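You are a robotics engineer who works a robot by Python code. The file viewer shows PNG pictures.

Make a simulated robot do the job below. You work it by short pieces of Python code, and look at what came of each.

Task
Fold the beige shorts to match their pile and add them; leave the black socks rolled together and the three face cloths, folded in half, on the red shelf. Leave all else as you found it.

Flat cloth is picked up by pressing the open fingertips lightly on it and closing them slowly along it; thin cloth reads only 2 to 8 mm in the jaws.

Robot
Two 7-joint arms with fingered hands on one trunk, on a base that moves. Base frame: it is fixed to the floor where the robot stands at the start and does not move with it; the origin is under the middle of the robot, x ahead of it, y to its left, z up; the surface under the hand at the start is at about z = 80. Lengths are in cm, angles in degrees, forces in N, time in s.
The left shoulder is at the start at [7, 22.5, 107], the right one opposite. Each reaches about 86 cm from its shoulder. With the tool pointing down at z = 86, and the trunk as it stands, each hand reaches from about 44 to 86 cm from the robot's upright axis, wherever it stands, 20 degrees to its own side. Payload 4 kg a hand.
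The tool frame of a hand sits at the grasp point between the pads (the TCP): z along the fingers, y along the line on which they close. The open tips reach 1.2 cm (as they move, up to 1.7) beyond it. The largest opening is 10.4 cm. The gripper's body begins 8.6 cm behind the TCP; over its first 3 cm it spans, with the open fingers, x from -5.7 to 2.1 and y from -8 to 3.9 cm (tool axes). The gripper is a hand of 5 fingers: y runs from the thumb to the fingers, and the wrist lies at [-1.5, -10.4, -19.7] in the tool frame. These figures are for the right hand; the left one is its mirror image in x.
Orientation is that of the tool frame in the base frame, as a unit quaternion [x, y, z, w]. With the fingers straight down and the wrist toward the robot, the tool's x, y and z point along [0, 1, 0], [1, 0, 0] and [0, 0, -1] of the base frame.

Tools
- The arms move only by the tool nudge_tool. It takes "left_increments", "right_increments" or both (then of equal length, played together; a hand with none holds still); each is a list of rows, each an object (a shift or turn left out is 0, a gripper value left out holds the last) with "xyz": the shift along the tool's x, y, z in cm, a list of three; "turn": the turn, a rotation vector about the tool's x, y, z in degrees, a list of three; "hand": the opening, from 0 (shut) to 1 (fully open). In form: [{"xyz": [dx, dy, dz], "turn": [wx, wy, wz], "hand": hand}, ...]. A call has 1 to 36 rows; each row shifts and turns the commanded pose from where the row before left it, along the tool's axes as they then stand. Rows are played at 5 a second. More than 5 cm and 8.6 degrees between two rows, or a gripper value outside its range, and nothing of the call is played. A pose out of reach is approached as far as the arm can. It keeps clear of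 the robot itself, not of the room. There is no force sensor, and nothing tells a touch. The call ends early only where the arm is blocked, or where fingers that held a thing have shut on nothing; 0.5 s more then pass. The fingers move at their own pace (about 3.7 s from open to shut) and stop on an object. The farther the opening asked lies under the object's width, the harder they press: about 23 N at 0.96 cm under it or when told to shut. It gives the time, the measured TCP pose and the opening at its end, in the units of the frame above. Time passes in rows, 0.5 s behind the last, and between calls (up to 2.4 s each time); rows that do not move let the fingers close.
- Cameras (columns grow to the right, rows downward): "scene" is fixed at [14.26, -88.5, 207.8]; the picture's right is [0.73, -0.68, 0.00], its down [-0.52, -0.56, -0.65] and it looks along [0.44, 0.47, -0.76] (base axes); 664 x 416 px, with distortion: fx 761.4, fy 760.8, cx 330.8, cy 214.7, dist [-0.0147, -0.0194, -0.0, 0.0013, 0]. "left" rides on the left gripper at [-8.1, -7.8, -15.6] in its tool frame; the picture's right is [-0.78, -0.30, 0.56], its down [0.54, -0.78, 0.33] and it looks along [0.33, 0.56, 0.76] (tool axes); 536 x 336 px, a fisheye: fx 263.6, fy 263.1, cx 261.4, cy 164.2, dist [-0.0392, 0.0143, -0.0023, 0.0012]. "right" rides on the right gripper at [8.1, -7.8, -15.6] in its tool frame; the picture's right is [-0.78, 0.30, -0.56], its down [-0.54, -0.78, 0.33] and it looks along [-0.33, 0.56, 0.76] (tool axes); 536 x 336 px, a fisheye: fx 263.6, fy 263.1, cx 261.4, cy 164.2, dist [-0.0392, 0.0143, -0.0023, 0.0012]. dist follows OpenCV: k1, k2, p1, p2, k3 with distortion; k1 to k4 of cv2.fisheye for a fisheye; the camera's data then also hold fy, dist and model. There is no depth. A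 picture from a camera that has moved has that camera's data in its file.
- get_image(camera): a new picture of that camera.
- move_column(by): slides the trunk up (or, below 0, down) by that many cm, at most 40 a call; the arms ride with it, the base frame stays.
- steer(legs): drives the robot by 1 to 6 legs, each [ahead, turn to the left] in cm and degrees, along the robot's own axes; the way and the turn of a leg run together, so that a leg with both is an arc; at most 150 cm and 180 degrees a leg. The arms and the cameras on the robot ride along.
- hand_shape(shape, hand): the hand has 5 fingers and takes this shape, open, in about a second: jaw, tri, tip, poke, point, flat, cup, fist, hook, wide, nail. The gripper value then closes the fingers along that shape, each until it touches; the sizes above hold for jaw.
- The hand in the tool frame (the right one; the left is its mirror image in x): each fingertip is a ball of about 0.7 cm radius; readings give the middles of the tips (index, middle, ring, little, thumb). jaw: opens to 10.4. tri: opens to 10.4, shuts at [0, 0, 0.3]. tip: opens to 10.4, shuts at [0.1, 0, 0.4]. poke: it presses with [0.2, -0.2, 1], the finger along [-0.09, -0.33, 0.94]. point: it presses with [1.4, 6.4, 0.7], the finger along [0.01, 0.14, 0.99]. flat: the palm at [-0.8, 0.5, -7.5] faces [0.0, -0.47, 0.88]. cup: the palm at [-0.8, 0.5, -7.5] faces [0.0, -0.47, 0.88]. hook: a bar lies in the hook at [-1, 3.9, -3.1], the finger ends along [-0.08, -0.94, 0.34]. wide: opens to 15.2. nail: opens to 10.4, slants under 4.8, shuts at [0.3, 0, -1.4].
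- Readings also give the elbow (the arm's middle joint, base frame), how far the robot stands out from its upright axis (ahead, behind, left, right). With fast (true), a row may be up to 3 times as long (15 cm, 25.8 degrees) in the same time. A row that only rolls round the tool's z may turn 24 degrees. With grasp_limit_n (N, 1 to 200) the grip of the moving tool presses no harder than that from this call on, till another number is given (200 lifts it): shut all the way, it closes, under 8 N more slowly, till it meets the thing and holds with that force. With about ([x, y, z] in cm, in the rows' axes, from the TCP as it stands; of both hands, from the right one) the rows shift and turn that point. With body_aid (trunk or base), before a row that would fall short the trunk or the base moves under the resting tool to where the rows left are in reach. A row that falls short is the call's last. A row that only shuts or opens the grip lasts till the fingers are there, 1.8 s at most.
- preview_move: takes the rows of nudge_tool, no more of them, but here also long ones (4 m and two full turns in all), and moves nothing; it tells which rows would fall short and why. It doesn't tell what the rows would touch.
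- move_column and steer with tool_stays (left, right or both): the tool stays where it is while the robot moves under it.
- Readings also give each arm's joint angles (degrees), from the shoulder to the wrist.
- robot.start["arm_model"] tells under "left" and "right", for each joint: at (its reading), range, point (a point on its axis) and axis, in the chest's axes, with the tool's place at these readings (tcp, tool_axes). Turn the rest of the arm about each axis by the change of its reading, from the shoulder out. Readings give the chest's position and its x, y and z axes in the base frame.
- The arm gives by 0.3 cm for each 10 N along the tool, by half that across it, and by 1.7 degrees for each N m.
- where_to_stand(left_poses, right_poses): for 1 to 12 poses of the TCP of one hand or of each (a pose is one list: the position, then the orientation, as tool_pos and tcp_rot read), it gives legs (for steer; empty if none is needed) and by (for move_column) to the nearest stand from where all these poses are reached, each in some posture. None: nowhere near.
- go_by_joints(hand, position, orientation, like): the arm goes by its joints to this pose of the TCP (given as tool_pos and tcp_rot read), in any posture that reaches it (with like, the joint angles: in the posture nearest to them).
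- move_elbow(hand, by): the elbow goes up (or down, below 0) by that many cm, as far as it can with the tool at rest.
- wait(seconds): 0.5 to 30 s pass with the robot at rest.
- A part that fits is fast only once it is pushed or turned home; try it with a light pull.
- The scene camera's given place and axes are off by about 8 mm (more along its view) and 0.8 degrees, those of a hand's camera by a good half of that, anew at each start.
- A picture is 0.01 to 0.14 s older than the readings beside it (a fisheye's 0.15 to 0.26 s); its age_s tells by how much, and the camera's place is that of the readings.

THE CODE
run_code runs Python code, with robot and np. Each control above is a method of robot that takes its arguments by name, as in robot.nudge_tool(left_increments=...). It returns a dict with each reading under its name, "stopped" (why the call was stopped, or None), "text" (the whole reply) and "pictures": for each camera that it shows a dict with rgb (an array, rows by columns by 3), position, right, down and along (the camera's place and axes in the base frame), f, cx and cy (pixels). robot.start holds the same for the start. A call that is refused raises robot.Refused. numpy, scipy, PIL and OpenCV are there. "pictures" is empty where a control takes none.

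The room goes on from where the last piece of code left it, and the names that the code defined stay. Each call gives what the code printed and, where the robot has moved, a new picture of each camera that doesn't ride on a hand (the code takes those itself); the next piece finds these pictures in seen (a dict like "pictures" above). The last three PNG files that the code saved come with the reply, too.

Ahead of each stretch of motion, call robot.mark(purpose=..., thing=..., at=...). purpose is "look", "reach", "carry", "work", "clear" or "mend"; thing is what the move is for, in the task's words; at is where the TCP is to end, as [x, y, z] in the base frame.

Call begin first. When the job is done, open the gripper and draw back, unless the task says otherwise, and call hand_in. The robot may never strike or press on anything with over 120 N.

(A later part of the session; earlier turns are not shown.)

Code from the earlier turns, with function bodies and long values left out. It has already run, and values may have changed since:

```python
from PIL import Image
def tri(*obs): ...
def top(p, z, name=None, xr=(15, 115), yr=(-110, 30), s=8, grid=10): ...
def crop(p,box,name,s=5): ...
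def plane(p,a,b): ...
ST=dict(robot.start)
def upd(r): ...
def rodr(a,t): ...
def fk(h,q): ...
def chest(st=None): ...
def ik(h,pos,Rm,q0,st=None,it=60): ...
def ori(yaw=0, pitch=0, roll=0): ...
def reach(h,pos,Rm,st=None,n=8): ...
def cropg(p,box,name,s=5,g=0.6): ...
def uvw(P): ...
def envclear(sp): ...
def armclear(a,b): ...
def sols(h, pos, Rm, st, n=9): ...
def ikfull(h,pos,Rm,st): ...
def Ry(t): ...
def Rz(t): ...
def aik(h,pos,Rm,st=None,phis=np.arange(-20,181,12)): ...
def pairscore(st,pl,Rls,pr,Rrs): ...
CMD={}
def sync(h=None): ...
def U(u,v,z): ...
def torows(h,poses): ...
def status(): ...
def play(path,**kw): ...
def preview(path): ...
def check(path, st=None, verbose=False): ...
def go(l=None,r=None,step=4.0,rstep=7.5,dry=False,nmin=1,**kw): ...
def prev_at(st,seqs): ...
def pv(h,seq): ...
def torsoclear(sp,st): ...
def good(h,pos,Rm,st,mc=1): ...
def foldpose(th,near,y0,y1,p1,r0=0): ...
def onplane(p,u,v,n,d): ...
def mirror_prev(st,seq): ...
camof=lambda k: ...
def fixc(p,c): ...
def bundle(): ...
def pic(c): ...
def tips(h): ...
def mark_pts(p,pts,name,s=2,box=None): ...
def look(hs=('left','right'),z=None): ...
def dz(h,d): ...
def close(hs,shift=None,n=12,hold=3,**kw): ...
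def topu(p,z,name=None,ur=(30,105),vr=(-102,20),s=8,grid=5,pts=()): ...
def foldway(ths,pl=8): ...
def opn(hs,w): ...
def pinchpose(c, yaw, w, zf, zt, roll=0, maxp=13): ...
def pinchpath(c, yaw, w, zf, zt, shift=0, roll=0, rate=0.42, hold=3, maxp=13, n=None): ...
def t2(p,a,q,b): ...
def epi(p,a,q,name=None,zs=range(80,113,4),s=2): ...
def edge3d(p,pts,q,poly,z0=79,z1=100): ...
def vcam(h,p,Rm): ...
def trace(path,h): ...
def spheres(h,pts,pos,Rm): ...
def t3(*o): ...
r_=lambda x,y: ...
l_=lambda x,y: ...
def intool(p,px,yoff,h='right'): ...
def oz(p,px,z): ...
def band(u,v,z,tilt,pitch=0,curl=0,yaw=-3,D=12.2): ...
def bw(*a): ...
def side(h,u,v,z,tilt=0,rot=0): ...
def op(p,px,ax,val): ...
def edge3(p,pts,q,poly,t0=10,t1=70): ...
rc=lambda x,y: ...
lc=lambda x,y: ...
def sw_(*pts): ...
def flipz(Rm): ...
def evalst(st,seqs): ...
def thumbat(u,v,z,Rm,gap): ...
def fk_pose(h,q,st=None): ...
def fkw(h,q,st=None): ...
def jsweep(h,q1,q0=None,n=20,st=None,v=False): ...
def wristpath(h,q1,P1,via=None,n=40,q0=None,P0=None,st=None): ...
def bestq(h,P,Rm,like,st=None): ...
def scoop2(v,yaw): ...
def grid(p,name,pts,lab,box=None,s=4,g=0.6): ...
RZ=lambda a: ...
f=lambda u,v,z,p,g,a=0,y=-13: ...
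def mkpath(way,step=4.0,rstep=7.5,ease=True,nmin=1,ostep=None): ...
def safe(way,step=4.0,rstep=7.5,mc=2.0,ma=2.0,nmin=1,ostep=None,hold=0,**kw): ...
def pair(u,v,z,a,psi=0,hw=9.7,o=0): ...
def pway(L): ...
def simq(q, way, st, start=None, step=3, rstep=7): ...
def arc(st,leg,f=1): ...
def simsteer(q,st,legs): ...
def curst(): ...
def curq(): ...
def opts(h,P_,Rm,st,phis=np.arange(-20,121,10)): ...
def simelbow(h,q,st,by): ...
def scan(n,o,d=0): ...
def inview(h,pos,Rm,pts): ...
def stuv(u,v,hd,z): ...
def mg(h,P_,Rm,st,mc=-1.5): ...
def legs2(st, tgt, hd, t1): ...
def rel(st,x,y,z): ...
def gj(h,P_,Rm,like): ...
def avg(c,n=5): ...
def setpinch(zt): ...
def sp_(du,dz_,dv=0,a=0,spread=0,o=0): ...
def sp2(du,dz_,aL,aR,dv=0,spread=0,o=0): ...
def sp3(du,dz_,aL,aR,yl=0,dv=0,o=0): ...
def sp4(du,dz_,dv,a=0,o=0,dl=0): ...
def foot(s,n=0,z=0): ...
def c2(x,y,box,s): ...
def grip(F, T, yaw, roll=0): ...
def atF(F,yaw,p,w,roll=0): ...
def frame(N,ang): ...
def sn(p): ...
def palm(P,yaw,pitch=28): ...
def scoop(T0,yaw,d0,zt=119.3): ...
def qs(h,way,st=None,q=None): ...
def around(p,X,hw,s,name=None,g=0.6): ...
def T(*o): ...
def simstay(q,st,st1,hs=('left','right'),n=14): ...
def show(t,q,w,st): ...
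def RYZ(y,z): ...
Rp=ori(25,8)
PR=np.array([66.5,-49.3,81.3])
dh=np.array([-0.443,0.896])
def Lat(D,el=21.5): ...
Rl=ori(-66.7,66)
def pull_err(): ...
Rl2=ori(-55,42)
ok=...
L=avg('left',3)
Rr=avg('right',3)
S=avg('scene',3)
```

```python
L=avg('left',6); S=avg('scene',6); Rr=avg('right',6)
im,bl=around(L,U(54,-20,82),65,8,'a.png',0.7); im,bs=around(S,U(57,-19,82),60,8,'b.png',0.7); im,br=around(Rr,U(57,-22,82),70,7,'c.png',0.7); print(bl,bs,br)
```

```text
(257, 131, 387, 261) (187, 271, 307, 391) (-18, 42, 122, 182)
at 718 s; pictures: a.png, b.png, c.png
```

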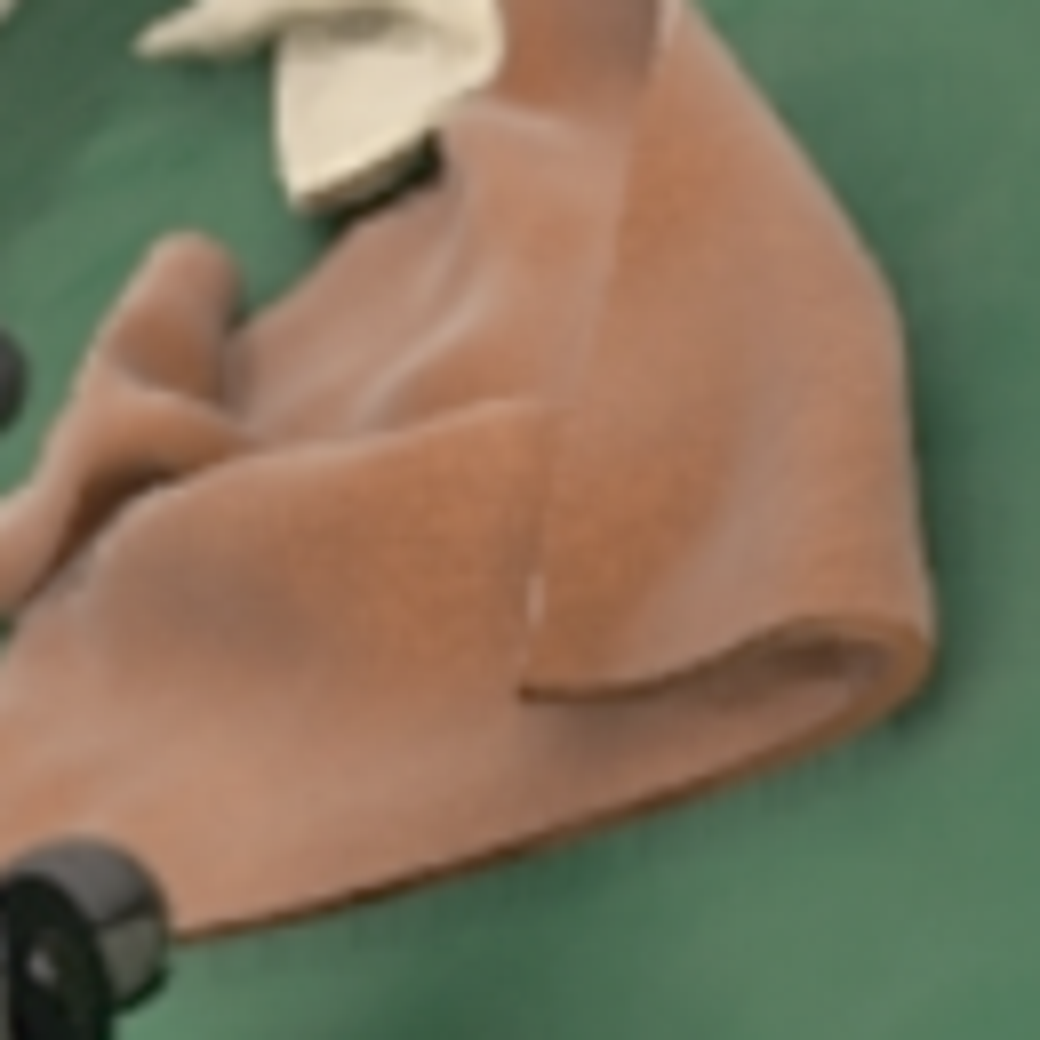

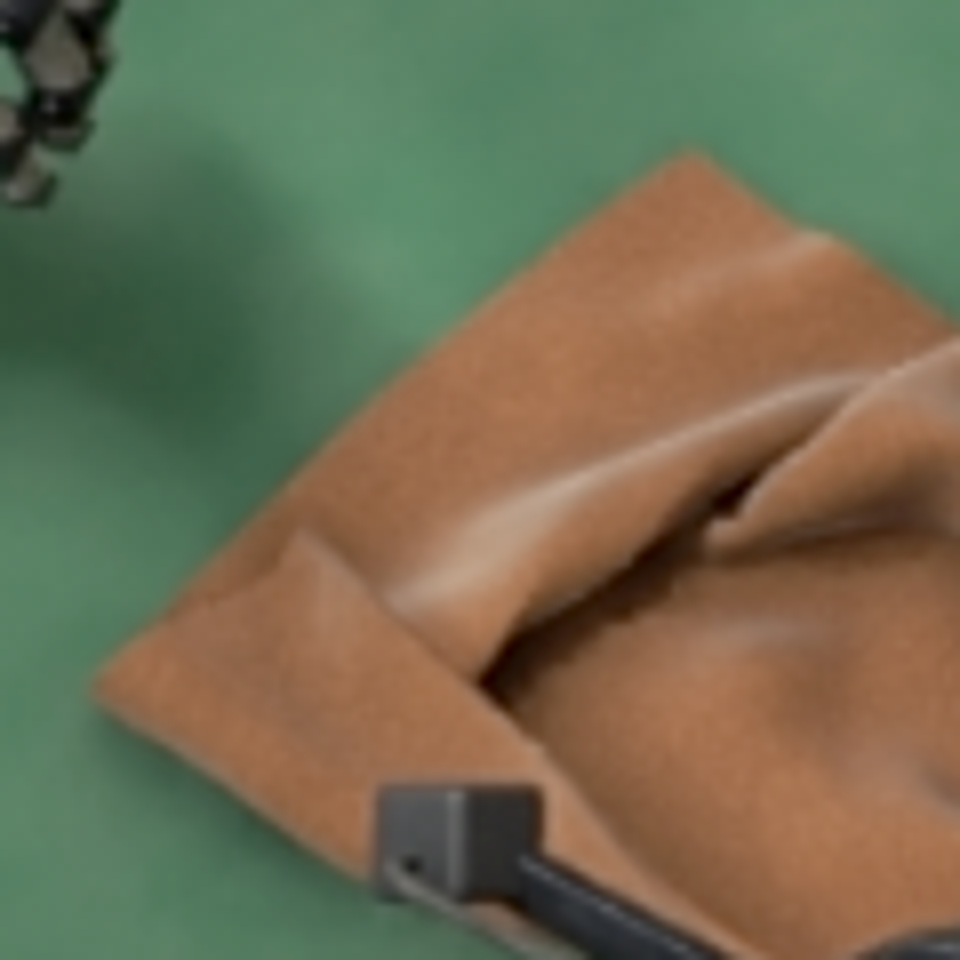

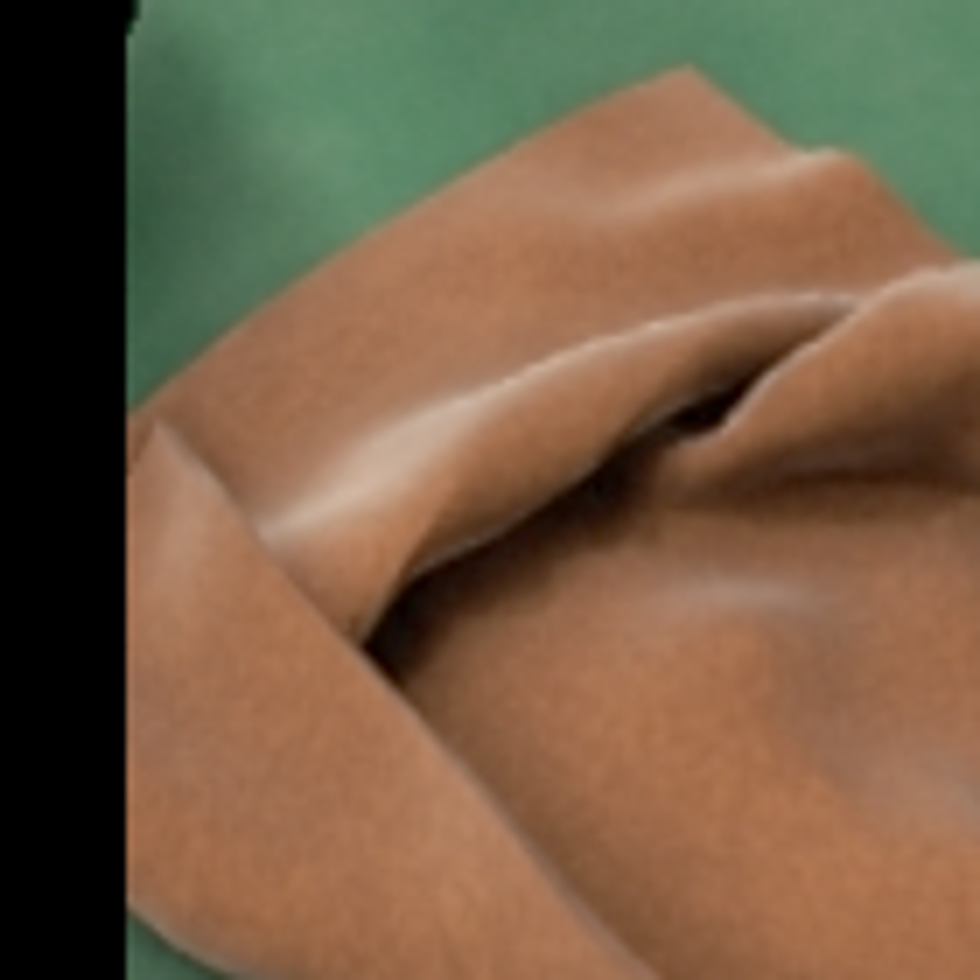

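```python
print('B1',T((L,(520,688),bl,8),(S,(300,530),bs,8),(Rr,(157,422),br,7)))
print('B3',T((S,(692,150),bs,8),(Rr,(688,66),br,7)), op(Rr,c2(688,66,br,7),2,80.5))
print('fold',T((L,(930,645),bl,8),(S,(90,685),bs,8)))
print('flap edge',T((L,(660,680),bl,8),(S,(245,588),bs,8)),T((L,(790,625),bl,8),(S,(180,610),bs,8)))
print('ridge/flap',T((L,(550,410),bl,8),(S,(470,675),bs,8),(Rr,(355,640),br,7)))
for xy in [(200,935),(400,885),(600,825),(800,745)]: print('bottom edge',op(L,c2(*xy,bl,8),2,80.5))
print('ridge on B3-B4',T((S,(822,235),bs,8),(Rr,(835,152),br,7)))
print('B4?',op(Rr,(357,218),2,80.5),'link',op(Rr,(378,400),2,82.5))
```

```text
B1 (array([ 53.1, -16.8,  81.7]), [0.06, 0.15, 0.14])
B3 (array([ 67.3, -13.5,  80.6]), [0.05, 0.05]) [ 67.3 -13.3  80.5]
fold (array([ 47. , -16.8,  80.9]), [0.02, 0.02])
flap edge (array([ 51.3, -17.1,  81.1]), [0.05, 0.05]) (array([ 49.3, -17.1,  81.6]), [0.39, 0.39])
ridge/flap (array([ 54. , -22.7,  81.9]), [0.49, 0.2, 0.29])
bottom edge [ 58.8 -13.8  80.5]
bottom edge [ 55.1 -14.4  80.5]
bottom edge [ 51.8 -15.1  80.5]
bottom edge [ 48.9 -15.9  80.5]
ridge on B3-B4 (array([ 68.1, -18. ,  81.2]), [0.02, 0.02])
B4? [ 72.8 -30.7  80.5] link [ 61.4 -40.   82.5]
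at 718 s; pictures: none, as the robot has not moved
```

```python
def flatpinch(F,T,zf,zt,fix=0.5,roll=0,rate=0.42,hold=3,maxp=13):
    # F,T: uv of the fingers and of the thumb; fix: share of the way made by the thumb
    F=U(*F,0); T_=U(*T,0); d=F-T_; D=np.linalg.norm(d); yaw=np.degrees(np.arctan2(d[1],d[0])); w=D-1.5
    return pinchpath((F+T_)/2,yaw,w,zf,zt,shift=(fix-0.5)*w,roll=roll,rate=rate,hold=hold,maxp=maxp)
sR,cR=flatpinch((52.2,-17.9),(50.0,-21.3),81.2,81.35)
sL,cL=flatpinch((65.0,-17.0),(65.6,-12.3),80.85,80.6,fix=0.15)
print(sR[2]*10.4,sL[2]*10.4)
up=lambda s,dz,dw=0:(s[0]+np.array([0,0,dz]),s[1],s[2]*10.4+dw)
way={'left':[(U(59,-10,91),ori(-85,18),3.5),up(sL,4)],'right':[(U(53,-30,92),ori(35,8),3),up(sR,4)]}
p=mkpath(way,3,7); print(check(p),preview(p)[:80]); print(simq(curq(),way,curst()))
way2={'left':way['left']+[up(sL,0)],'right':way['right']+[up(sR,0)]}; print(check(mkpath(way2,3,7)))
```

```text
2.549691346263323 3.2381430961928537
(11, {'left': (8.0, 'table', 10), 'right': (6.6, 'table', 10), 'arms': (6.8, 9)}, {'left': [44.0, 13.0, 99.0], 'right': [28.0, -54.0, 92.0]}) every row is in reach
left fingertips at the last pose, as now bent (base frame)
({'left': array([ 52.79565618,  30.53348286, -47.48274735,  76.83759274,
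        88.94245097, -78.03246623, -58.28422743]), 'right': array([ 40.5770469 ,  17.26330044, -53.25652494, 111.41231774,
        46.53520556, -80.74311886,   1.55388882])}, {'left': (8.0, 'table', 10), 'left_lim': (13, 0), 'right': (6.6, 'table', 10), 'right_lim': (19, 3), 'arms': (6.8, 9)})
(12, {'left': (4.0, 'table', 11), 'right': (4.4, 'table', 11), 'arms': (6.9, 10)}, {'left': [44.0, 12.0, 98.0], 'right': [26.0, -54.0, 91.0]})
at 718 s; pictures: scene
```

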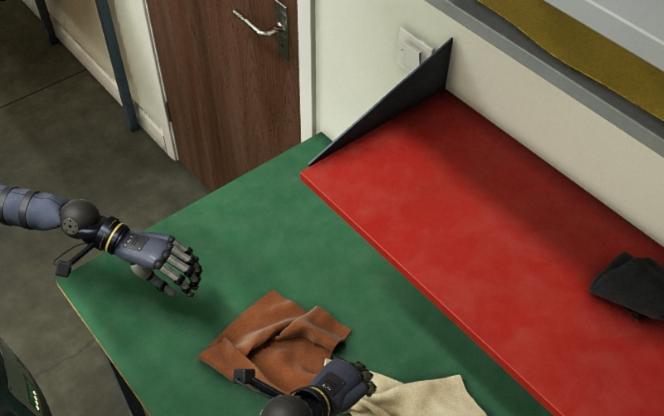

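```python
robot.mark(purpose='reach',thing='brown face cloth',at=sL[0].tolist())
ok=safe(way,step=3,rstep=7,mc=0,ostep=0.5)
if ok: ok=safe({'left':[up(sL,0)],'right':[up(sR,0)]},step=1.2,mc=0,hold=1)
print([uvw(t).round(2) for t in tips('left')[[0,1,4]]],[uvw(t).round(2) for t in tips('right')[[0,1,4]]])
L=avg('left',2); Rr=avg('right',2)
im1,_=around(L,sL[0],70,5); im2,_=around(Rr,sR[0],70,5); Image.fromarray(np.hstack([im1,im2])).save('a.png')
```

```text
(11, {'left': (8.0, 'table', 10), 'right': (6.6, 'table', 10), 'arms': (6.8, 9)}, {'left': [44.0, 13.0, 99.0], 'right': [28.0, -54.0, 92.0]})
left [ 64.31 -18.09  85.17] err [-0.12  0.01  0.08] 0.3 w 3.39 elbow [44.2, 12.8, 99.3] q [53.0, 30.0, -47.0, 77.0, 88.0, -79.0, -58.0]
right [ 50.   -22.26  85.65] err [0.02 0.03 0.02] 0.5 w 2.81 elbow [28.0, -54.0, 92.5] q [41.0, 17.0, -54.0, 111.0, 47.0, -80.0, 1.0]
base [6.21, -18.03, -11.7] chest [6.08, -17.93, 115.92] t 720.7
(5, {'left': (4.0, 'table', 4), 'right': (4.4, 'table', 4), 'arms': (6.9, 0)}, {'left': [43.0, 12.0, 98.0], 'right': [26.0, -54.0, 91.0]})
left [ 64.35 -18.07  81.35] err [-0.08  0.03  0.26] 0.2 w 3.39 elbow [43.5, 12.3, 97.9] q [50.0, 29.0, -47.0, 74.0, 87.0, -76.0, -62.0]
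right [ 50.01 -22.26  81.68] err [0.03 0.03 0.05] 0.4 w 2.46 elbow [26.3, -54.1, 91.3] q [37.0, 18.0, -55.0, 108.0, 44.0, -75.0, -1.0]
base [6.21, -18.03, -11.7] chest [6.04, -17.9, 115.93] t 722.3
[array([ 64.38, -16.9 ,  81.1 ]), array([ 66.01, -17.17,  81.13]), array([ 65.61, -12.27,  80.86])] [array([ 51.57, -17.67,  81.37]), array([ 53.02, -18.66,  81.33]), array([ 50.3 , -20.9 ,  81.47])]
at 722 s; pictures: scene, a.png
```

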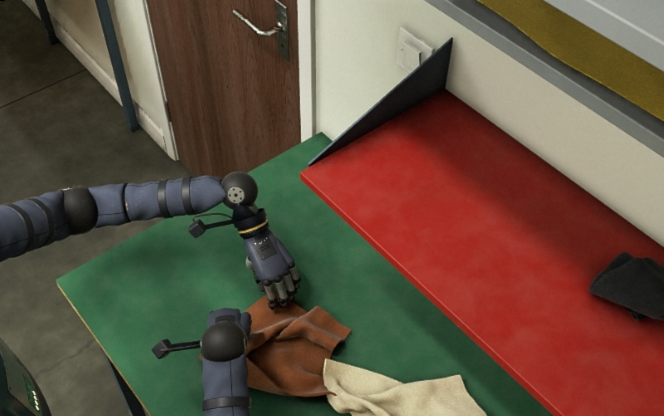

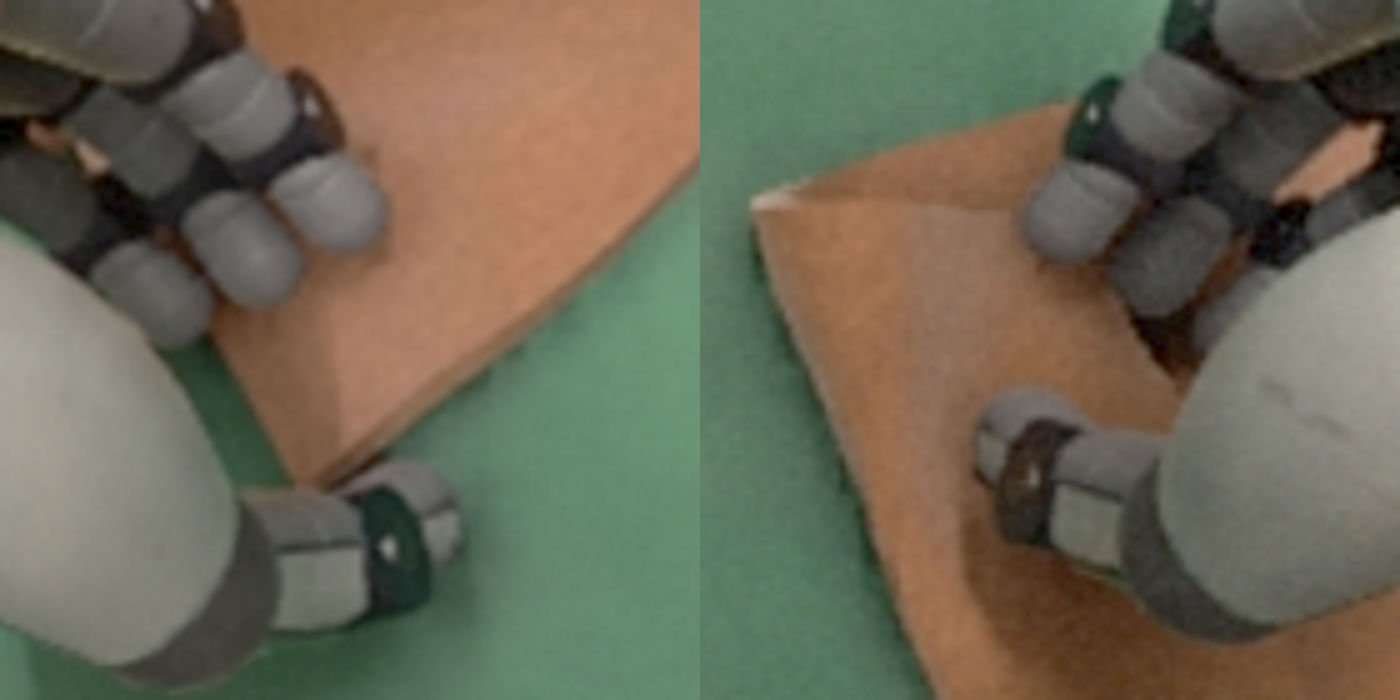

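```python
def both(cL,cR):
    n=max(len(cL),len(cR)); return {'left':cL+[cL[-1]]*(n-len(cL)),'right':cR+[cR[-1]]*(n-len(cR))}
cR2=[(p-np.array([0,0,0.15]),R_,o) for p,R_,o in cR]
robot.mark(purpose='work',thing='brown face cloth',at=cL[-1][0].tolist())
ok=play(both(cL,cR2)); status()
L=avg('left',2); Rr=avg('right',2)
im1,_=around(L,cL[-1][0],70,5); im2,_=around(Rr,cR[-1][0],70,5); Image.fromarray(np.hstack([im1,im2])).save('a.png')
if ok:
    ok=safe({h:[(CMD[h][0]+np.array([0,0,4.5]),CMD[h][1],0)] for h in ('left','right')},step=1.5,mc=0)
L=avg('left',2); Rr=avg('right',2)
im1,_=around(L,CMD['left'][0],110,3); im2,_=around(Rr,CMD['right'][0],110,3); Image.fromarray(np.hstack([im1,im2])).save('b.png')
```

```text
left [ 64.55 -17.02  81.26] err [-0.08 -0.03  0.19] 0.3 w 0.51 elbow [42.2, 13.4, 96.7] q [46.0, 30.0, -42.0, 71.0, 95.0, -75.0, -70.0]
right [ 50.07 -22.27  81.68] err [0.09 0.02 0.2 ] 0.3 w 0.0 elbow [26.6, -53.9, 91.4] q [38.0, 18.0, -56.0, 108.0, 44.0, -76.0, -1.0]
base [6.21, -18.03, -11.7] chest [6.04, -17.93, 115.92] t 725.0
(5, {'left': (4.5, 'table', 0), 'right': (4.8, 'table', 0), 'arms': (7.6, 0)}, {'left': [43.0, 14.0, 98.0], 'right': [28.0, -54.0, 93.0]})
left [ 64.58 -16.97  85.55] err [-0.05  0.02 -0.02] 0.2 w 0.0 elbow [43.0, 14.2, 98.3] q [49.0, 32.0, -42.0, 75.0, 96.0, -77.0, -65.0]
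right [ 50.04 -22.32  85.97] err [ 0.06 -0.03 -0.01] 0.3 w 0.0 elbow [28.3, -53.8, 92.79] q [42.0, 17.0, -54.0, 111.0, 47.0, -82.0, 2.0]
base [6.21, -18.03, -11.7] chest [6.11, -17.92, 115.95] t 726.7
at 727 s; pictures: scene, a.png, b.png
```

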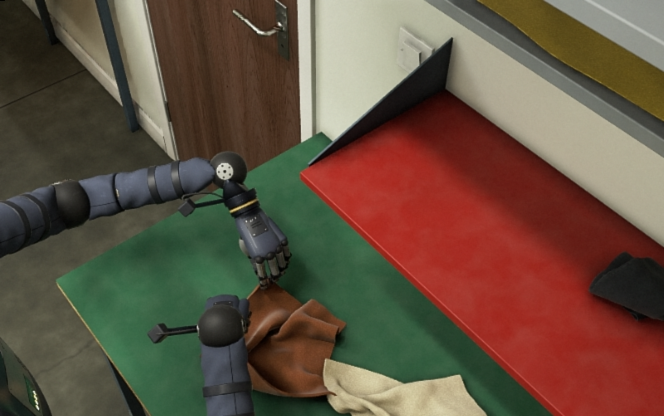

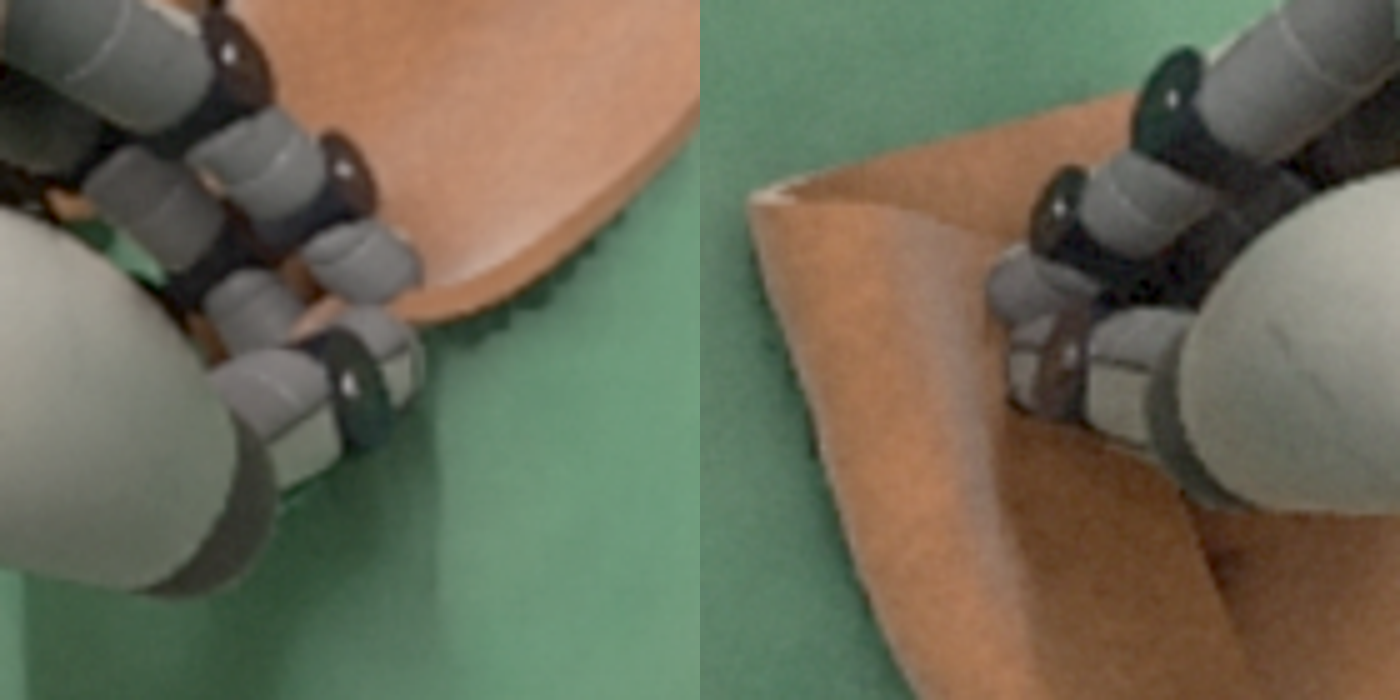

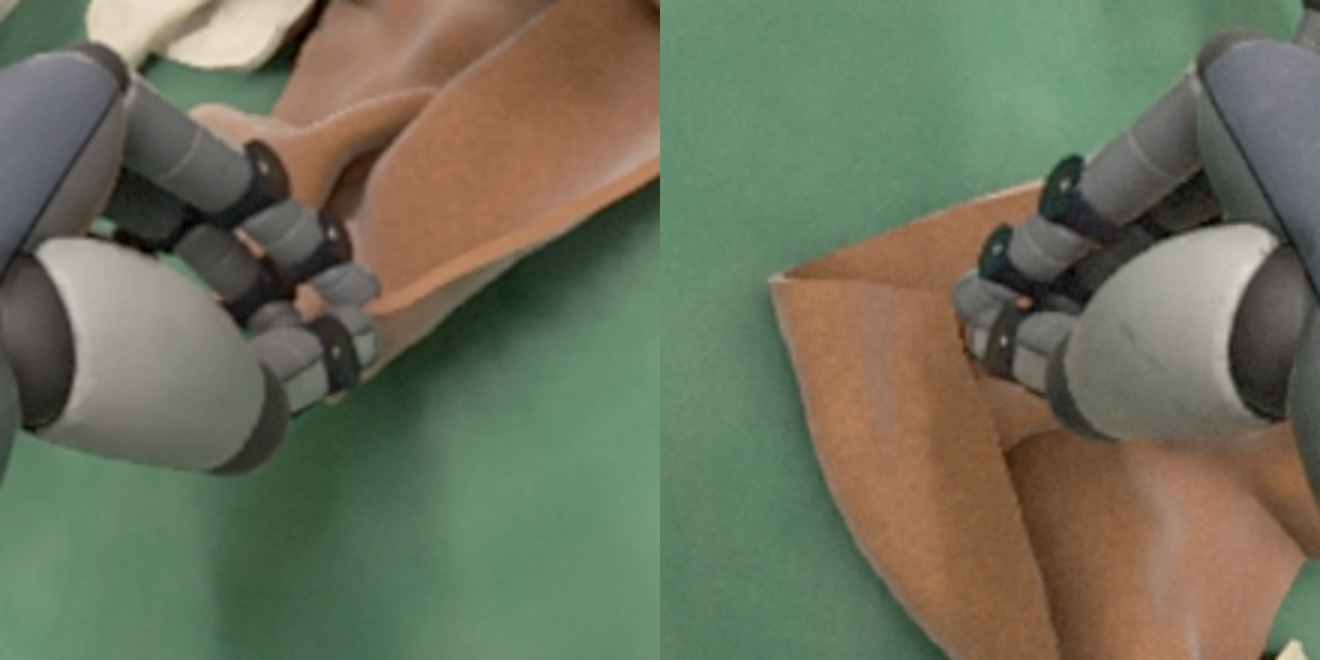

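```python
L=avg('left',6); S=avg('scene',6); Rr=avg('right',6)
im,bl=around(L,U(53,-20,82),70,7,'a.png',0.7); im,br=around(Rr,U(53,-20,82),80,6,'b.png',0.7); print(bl,br)
topu(Rr,81.2,'c.png',ur=(42,66),vr=(-34,-8),s=36)
```

```text
(289, 22, 429, 162) (170, 143, 330, 303)
at 727 s; pictures: a.png, b.png, c.png
```

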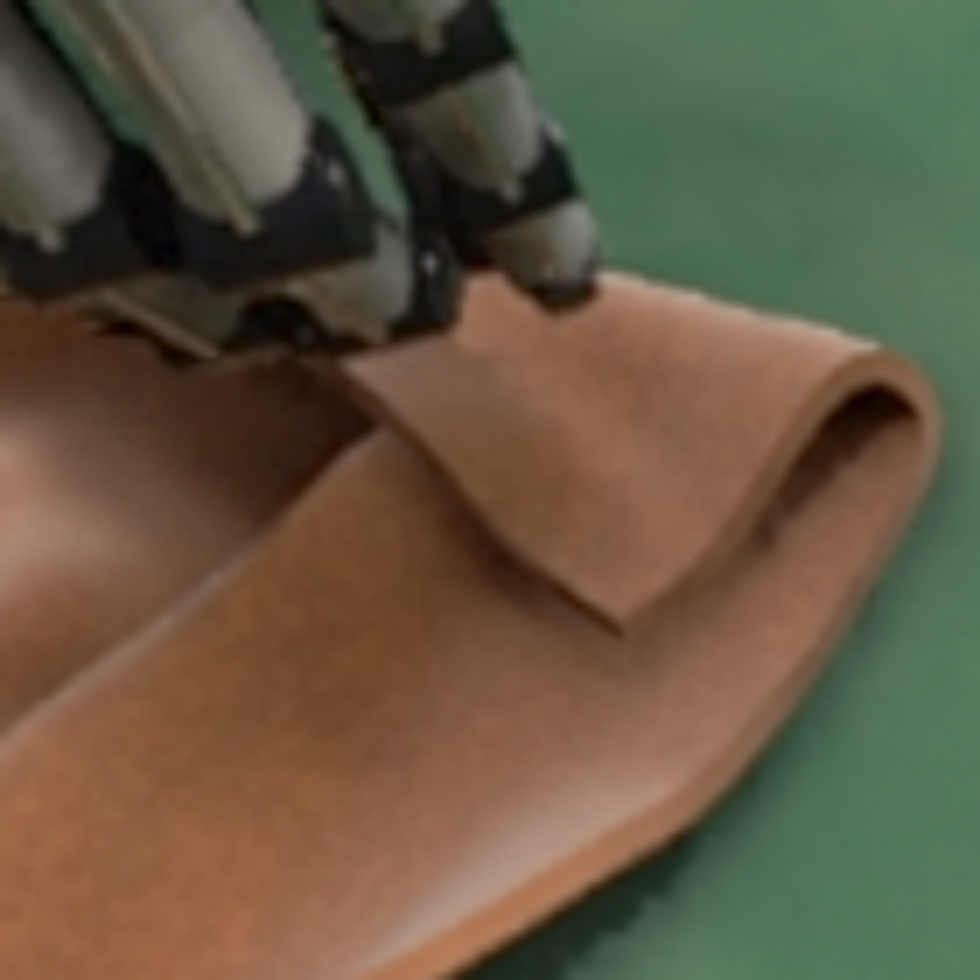

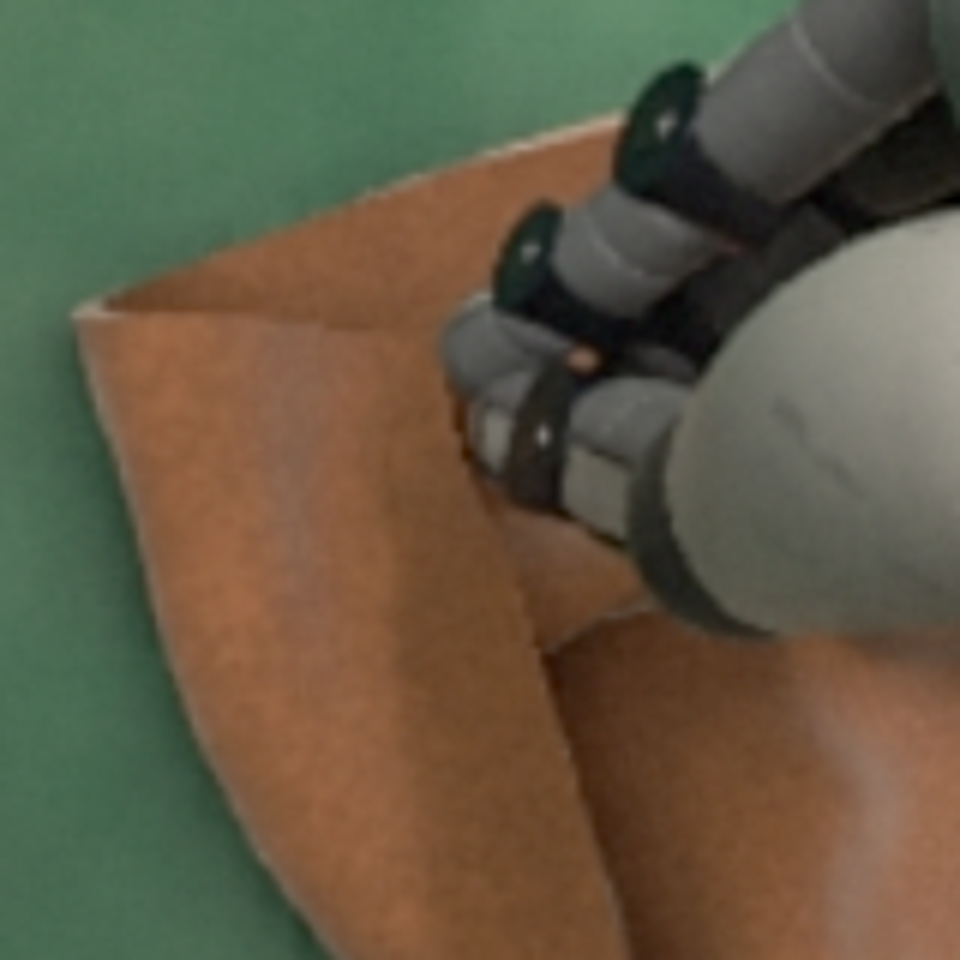

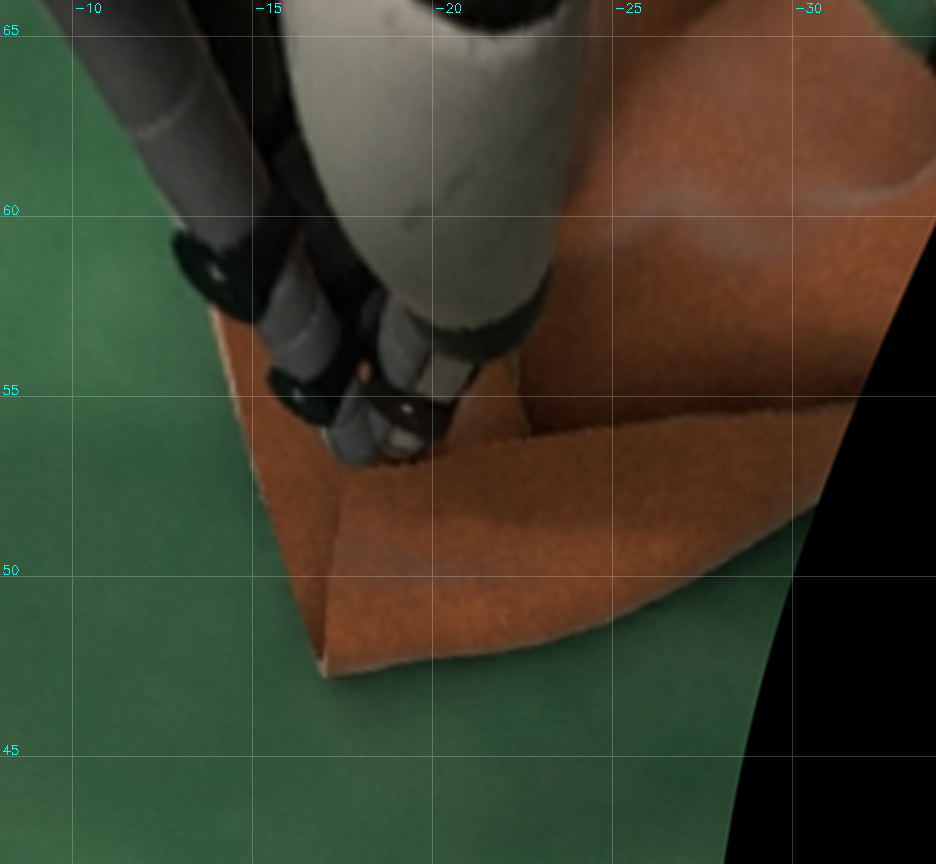

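```python
robot.mark(purpose='mend',thing='brown face cloth',at=U(60,-2,96).tolist())
way={'left':[(U(62,-12,93),ori(-82,12),0),(U(53,-12,107),ori(-70,32),0)],'right':[(U(46,-29,89),ori(35,8),2),(U(44,-33,90),ori(15,12),3.3)]}
print(simq(curq(),way,curst()))
ok=safe(way,step=2.5,rstep=6,mc=0,ostep=0.5)
L=avg('left',2); Rr=avg('right',2); S=avg('scene',2)
cropg(Rr,(0,0,436,336),'a.png',2,0.7); im,bs=around(S,U(55,-20,88),90,5,'b.png',0.7)
```

```text
({'left': array([ 35.58722434,  60.17584903, -20.68878784, 132.31176696,
        87.36489057, -50.4880369 ,  -3.71083184]), 'right': array([ 21.69270206,  38.5572526 , -39.97090706, 143.        ,
        24.18469009, -84.2444145 ,  35.95538296])}, {'left': (9.1, 'table', 0), 'left_lim': (12, 10), 'right': (6.8, 'table', 0), 'right_lim': (1, 7), 'arms': (8.5, 0), 'right_un': (1.7, 10)})
(13, {'left': (9.0, 'table', 0), 'right': (6.9, 'table', 0), 'arms': (8.4, 0), 'right_unreach': (1.6, 12)}, {'left': [35.0, 28.0, 103.0], 'right': [15.0, -63.0, 92.0]})
NOT PLAYED right hand would fall short: row 10, 11 (row 10: joint 4 at its end (1 is at the shoulder); short by 0.3 cm and 1.0 degrees; the last pose is in reach with the trunk moved by 5.0 cm; with body_aid the robot looks for a place from which the rows are in reach)
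left fingertips at the last pose, as now bent (base frame): [[51.8, -16.2, 107.2], [53.4, -14.7, 107.0], [54.9, -14.0, 107.0], [56.2, -13.0,
at 727 s; pictures: scene, a.png, b.png
```

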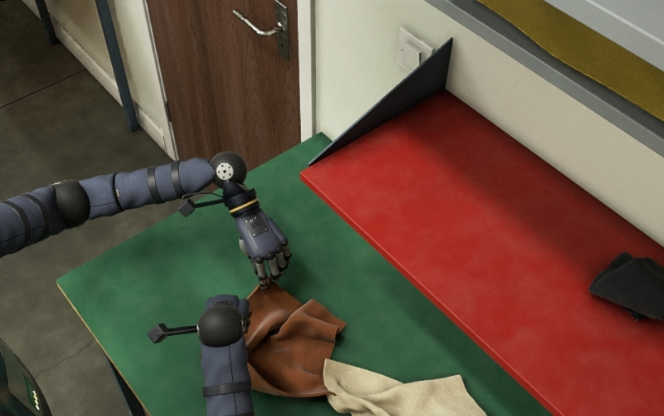

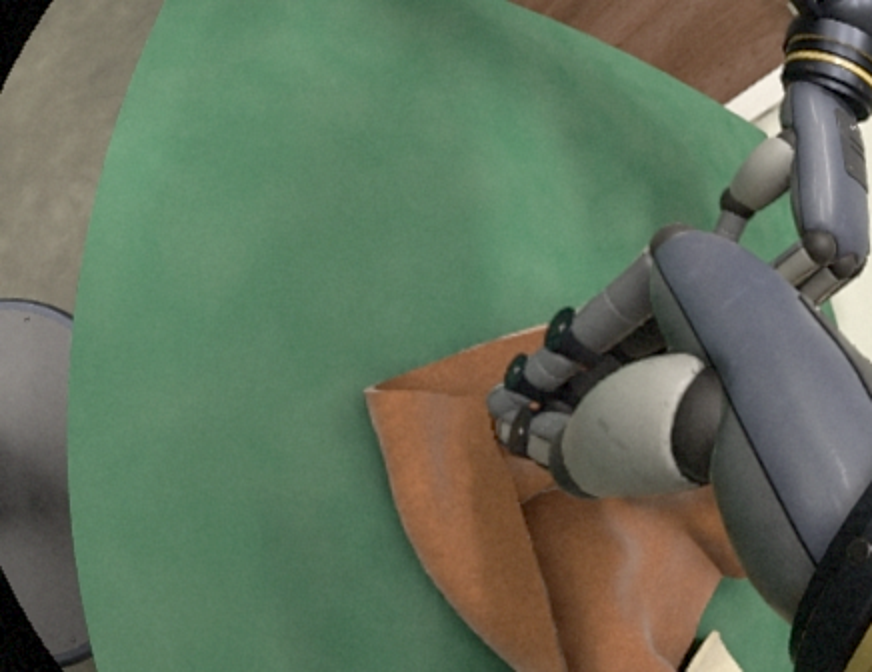

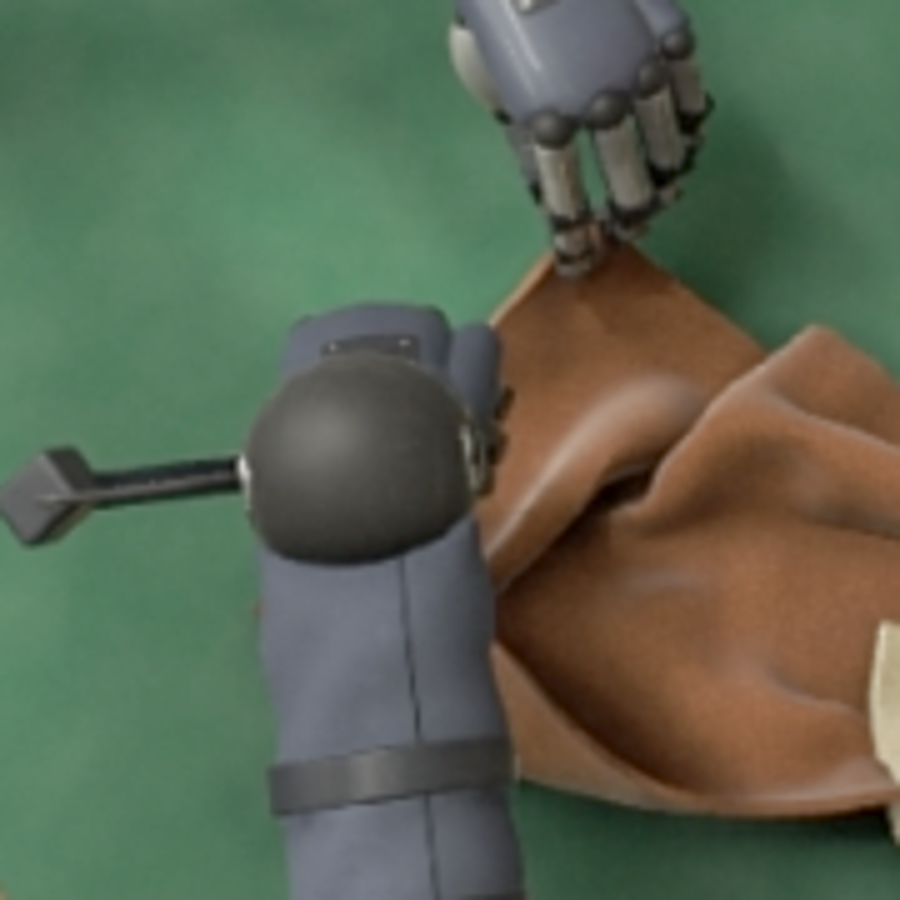

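```python
way={'left':[(U(63,-12,93),ori(-82,12),0),(U(56,-12,108),ori(-70,34),0)],'right':[(U(48.5,-28,88),ori(50,6),2),(U(47,-35,88),ori(48,8),3.3)]}
print(simq(curq(),way,curst())[1])
ok=safe(way,step=2.5,rstep=6,mc=0,ostep=0.5)
L=avg('left',2); Rr=avg('right',2); S=avg('scene',2)
cropg(Rr,(0,0,436,336),'a.png',2,0.7); im,bs=around(S,U(55,-20,88),90,5,'b.png',0.7)
```

```text
{'left': (9.4, 'table', 0), 'left_lim': (18, 9), 'right': (6.9, 'table', 0), 'right_lim': (15, 7), 'arms': (8.4, 0)}
(12, {'left': (9.2, 'table', 0), 'right': (7.0, 'table', 0), 'arms': (8.3, 0)}, {'left': [36.0, 27.0, 102.0], 'right': [15.0, -67.0, 96.0]})
left [ 55.21 -14.88 108.01] err [-0.07  0.08  0.01] 0.4 w 0.0 elbow [35.9, 26.7, 102.5] q [38.0, 57.0, -21.0, 126.0, 90.0, -52.0, -9.0]
right [ 45.11 -37.5   88.01] err [ 0.04 -0.05  0.01] 0.2 w 3.12 elbow [14.8, -66.7, 95.6] q [26.0, 47.0, -34.0, 128.0, 62.0, -67.0, -5.0]
base [6.21, -18.03, -11.7] chest [6.1, -17.93, 115.89] t 729.6
at 731 s; pictures: scene, a.png, b.png
```

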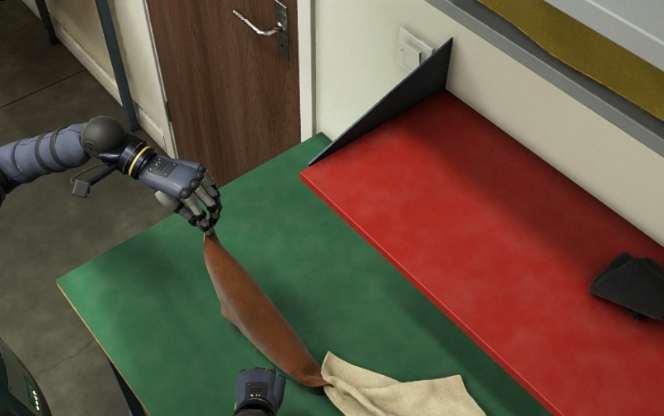

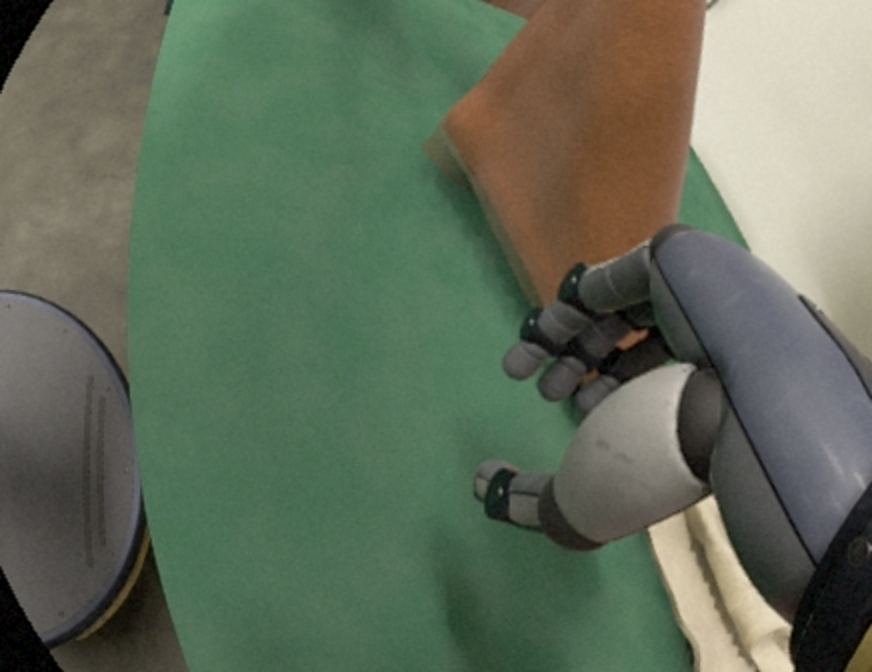

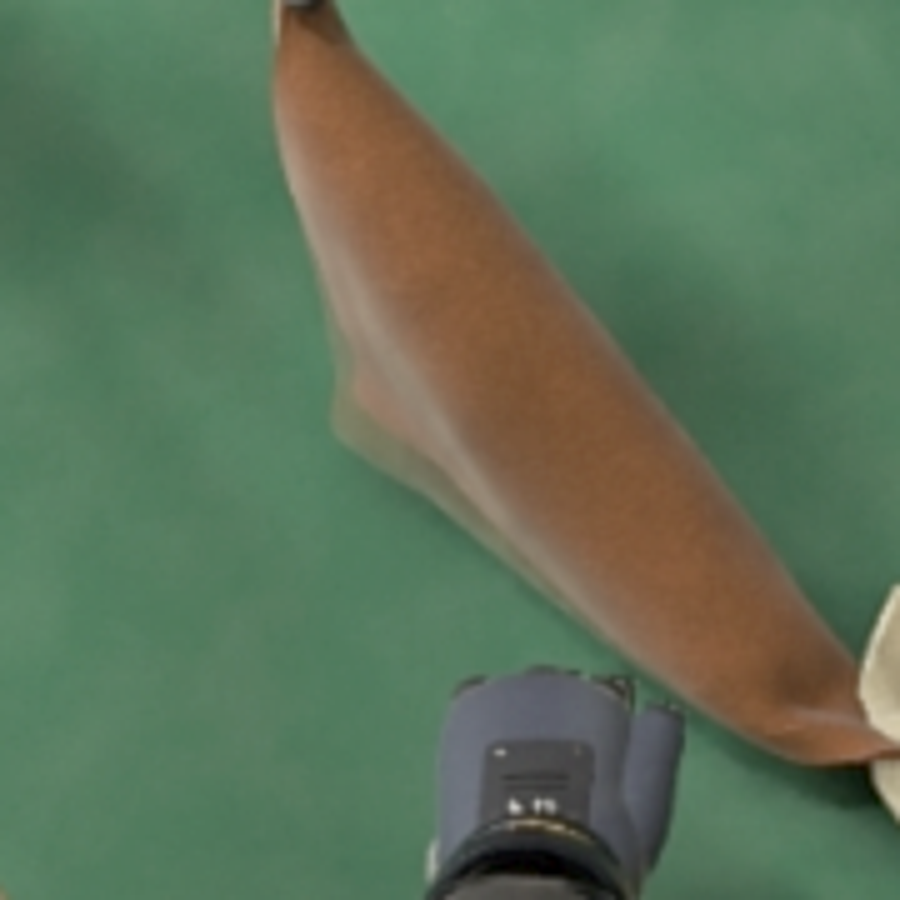

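```python
way={'left':[(U(62,-9,103.5),ori(-72,34),0),(U(67,-6,97),ori(-78,34),0),(U(68,-5,91),ori(-82,34),0)]}
ok=safe(way,step=1.8,rstep=6,mc=0,ostep=0.5)
L=avg('left',3); Rr=avg('right',3); S=avg('scene',3)
cropg(Rr,(0,0,436,336),'a.png',2,0.7); im,bs=around(S,U(55,-20,84),80,6,'b.png',0.7); topu(S,80.5,'c.png',ur=(42,78),vr=(-44,-2),s=22)
```

```text
(14, {'left': (11.1, 'table', 13), 'right': (11.0, 'table', 0), 'arms': (26.8, 0)}, {'left': [37.0, 21.0, 96.0], 'right': [15.0, -67.0, 96.0]})
left [67.49 -8.58 90.95] err [-0.15  0.03 -0.05] 0.3 w 0.0 elbow [37.0, 20.5, 96.0] q [34.0, 42.0, -21.0, 80.0, 111.0, -68.0, -67.0]
right [ 45.11 -37.49  88.01] err [ 0.04 -0.04  0.01] 0.2 w 3.12 elbow [14.8, -66.7, 95.6] q [26.0, 47.0, -34.0, 128.0, 62.0, -67.0, -5.0]
base [6.21, -18.03, -11.7] chest [6.08, -17.92, 115.89] t 736.7
at 737 s; pictures: scene, a.png, b.png, c.png
```

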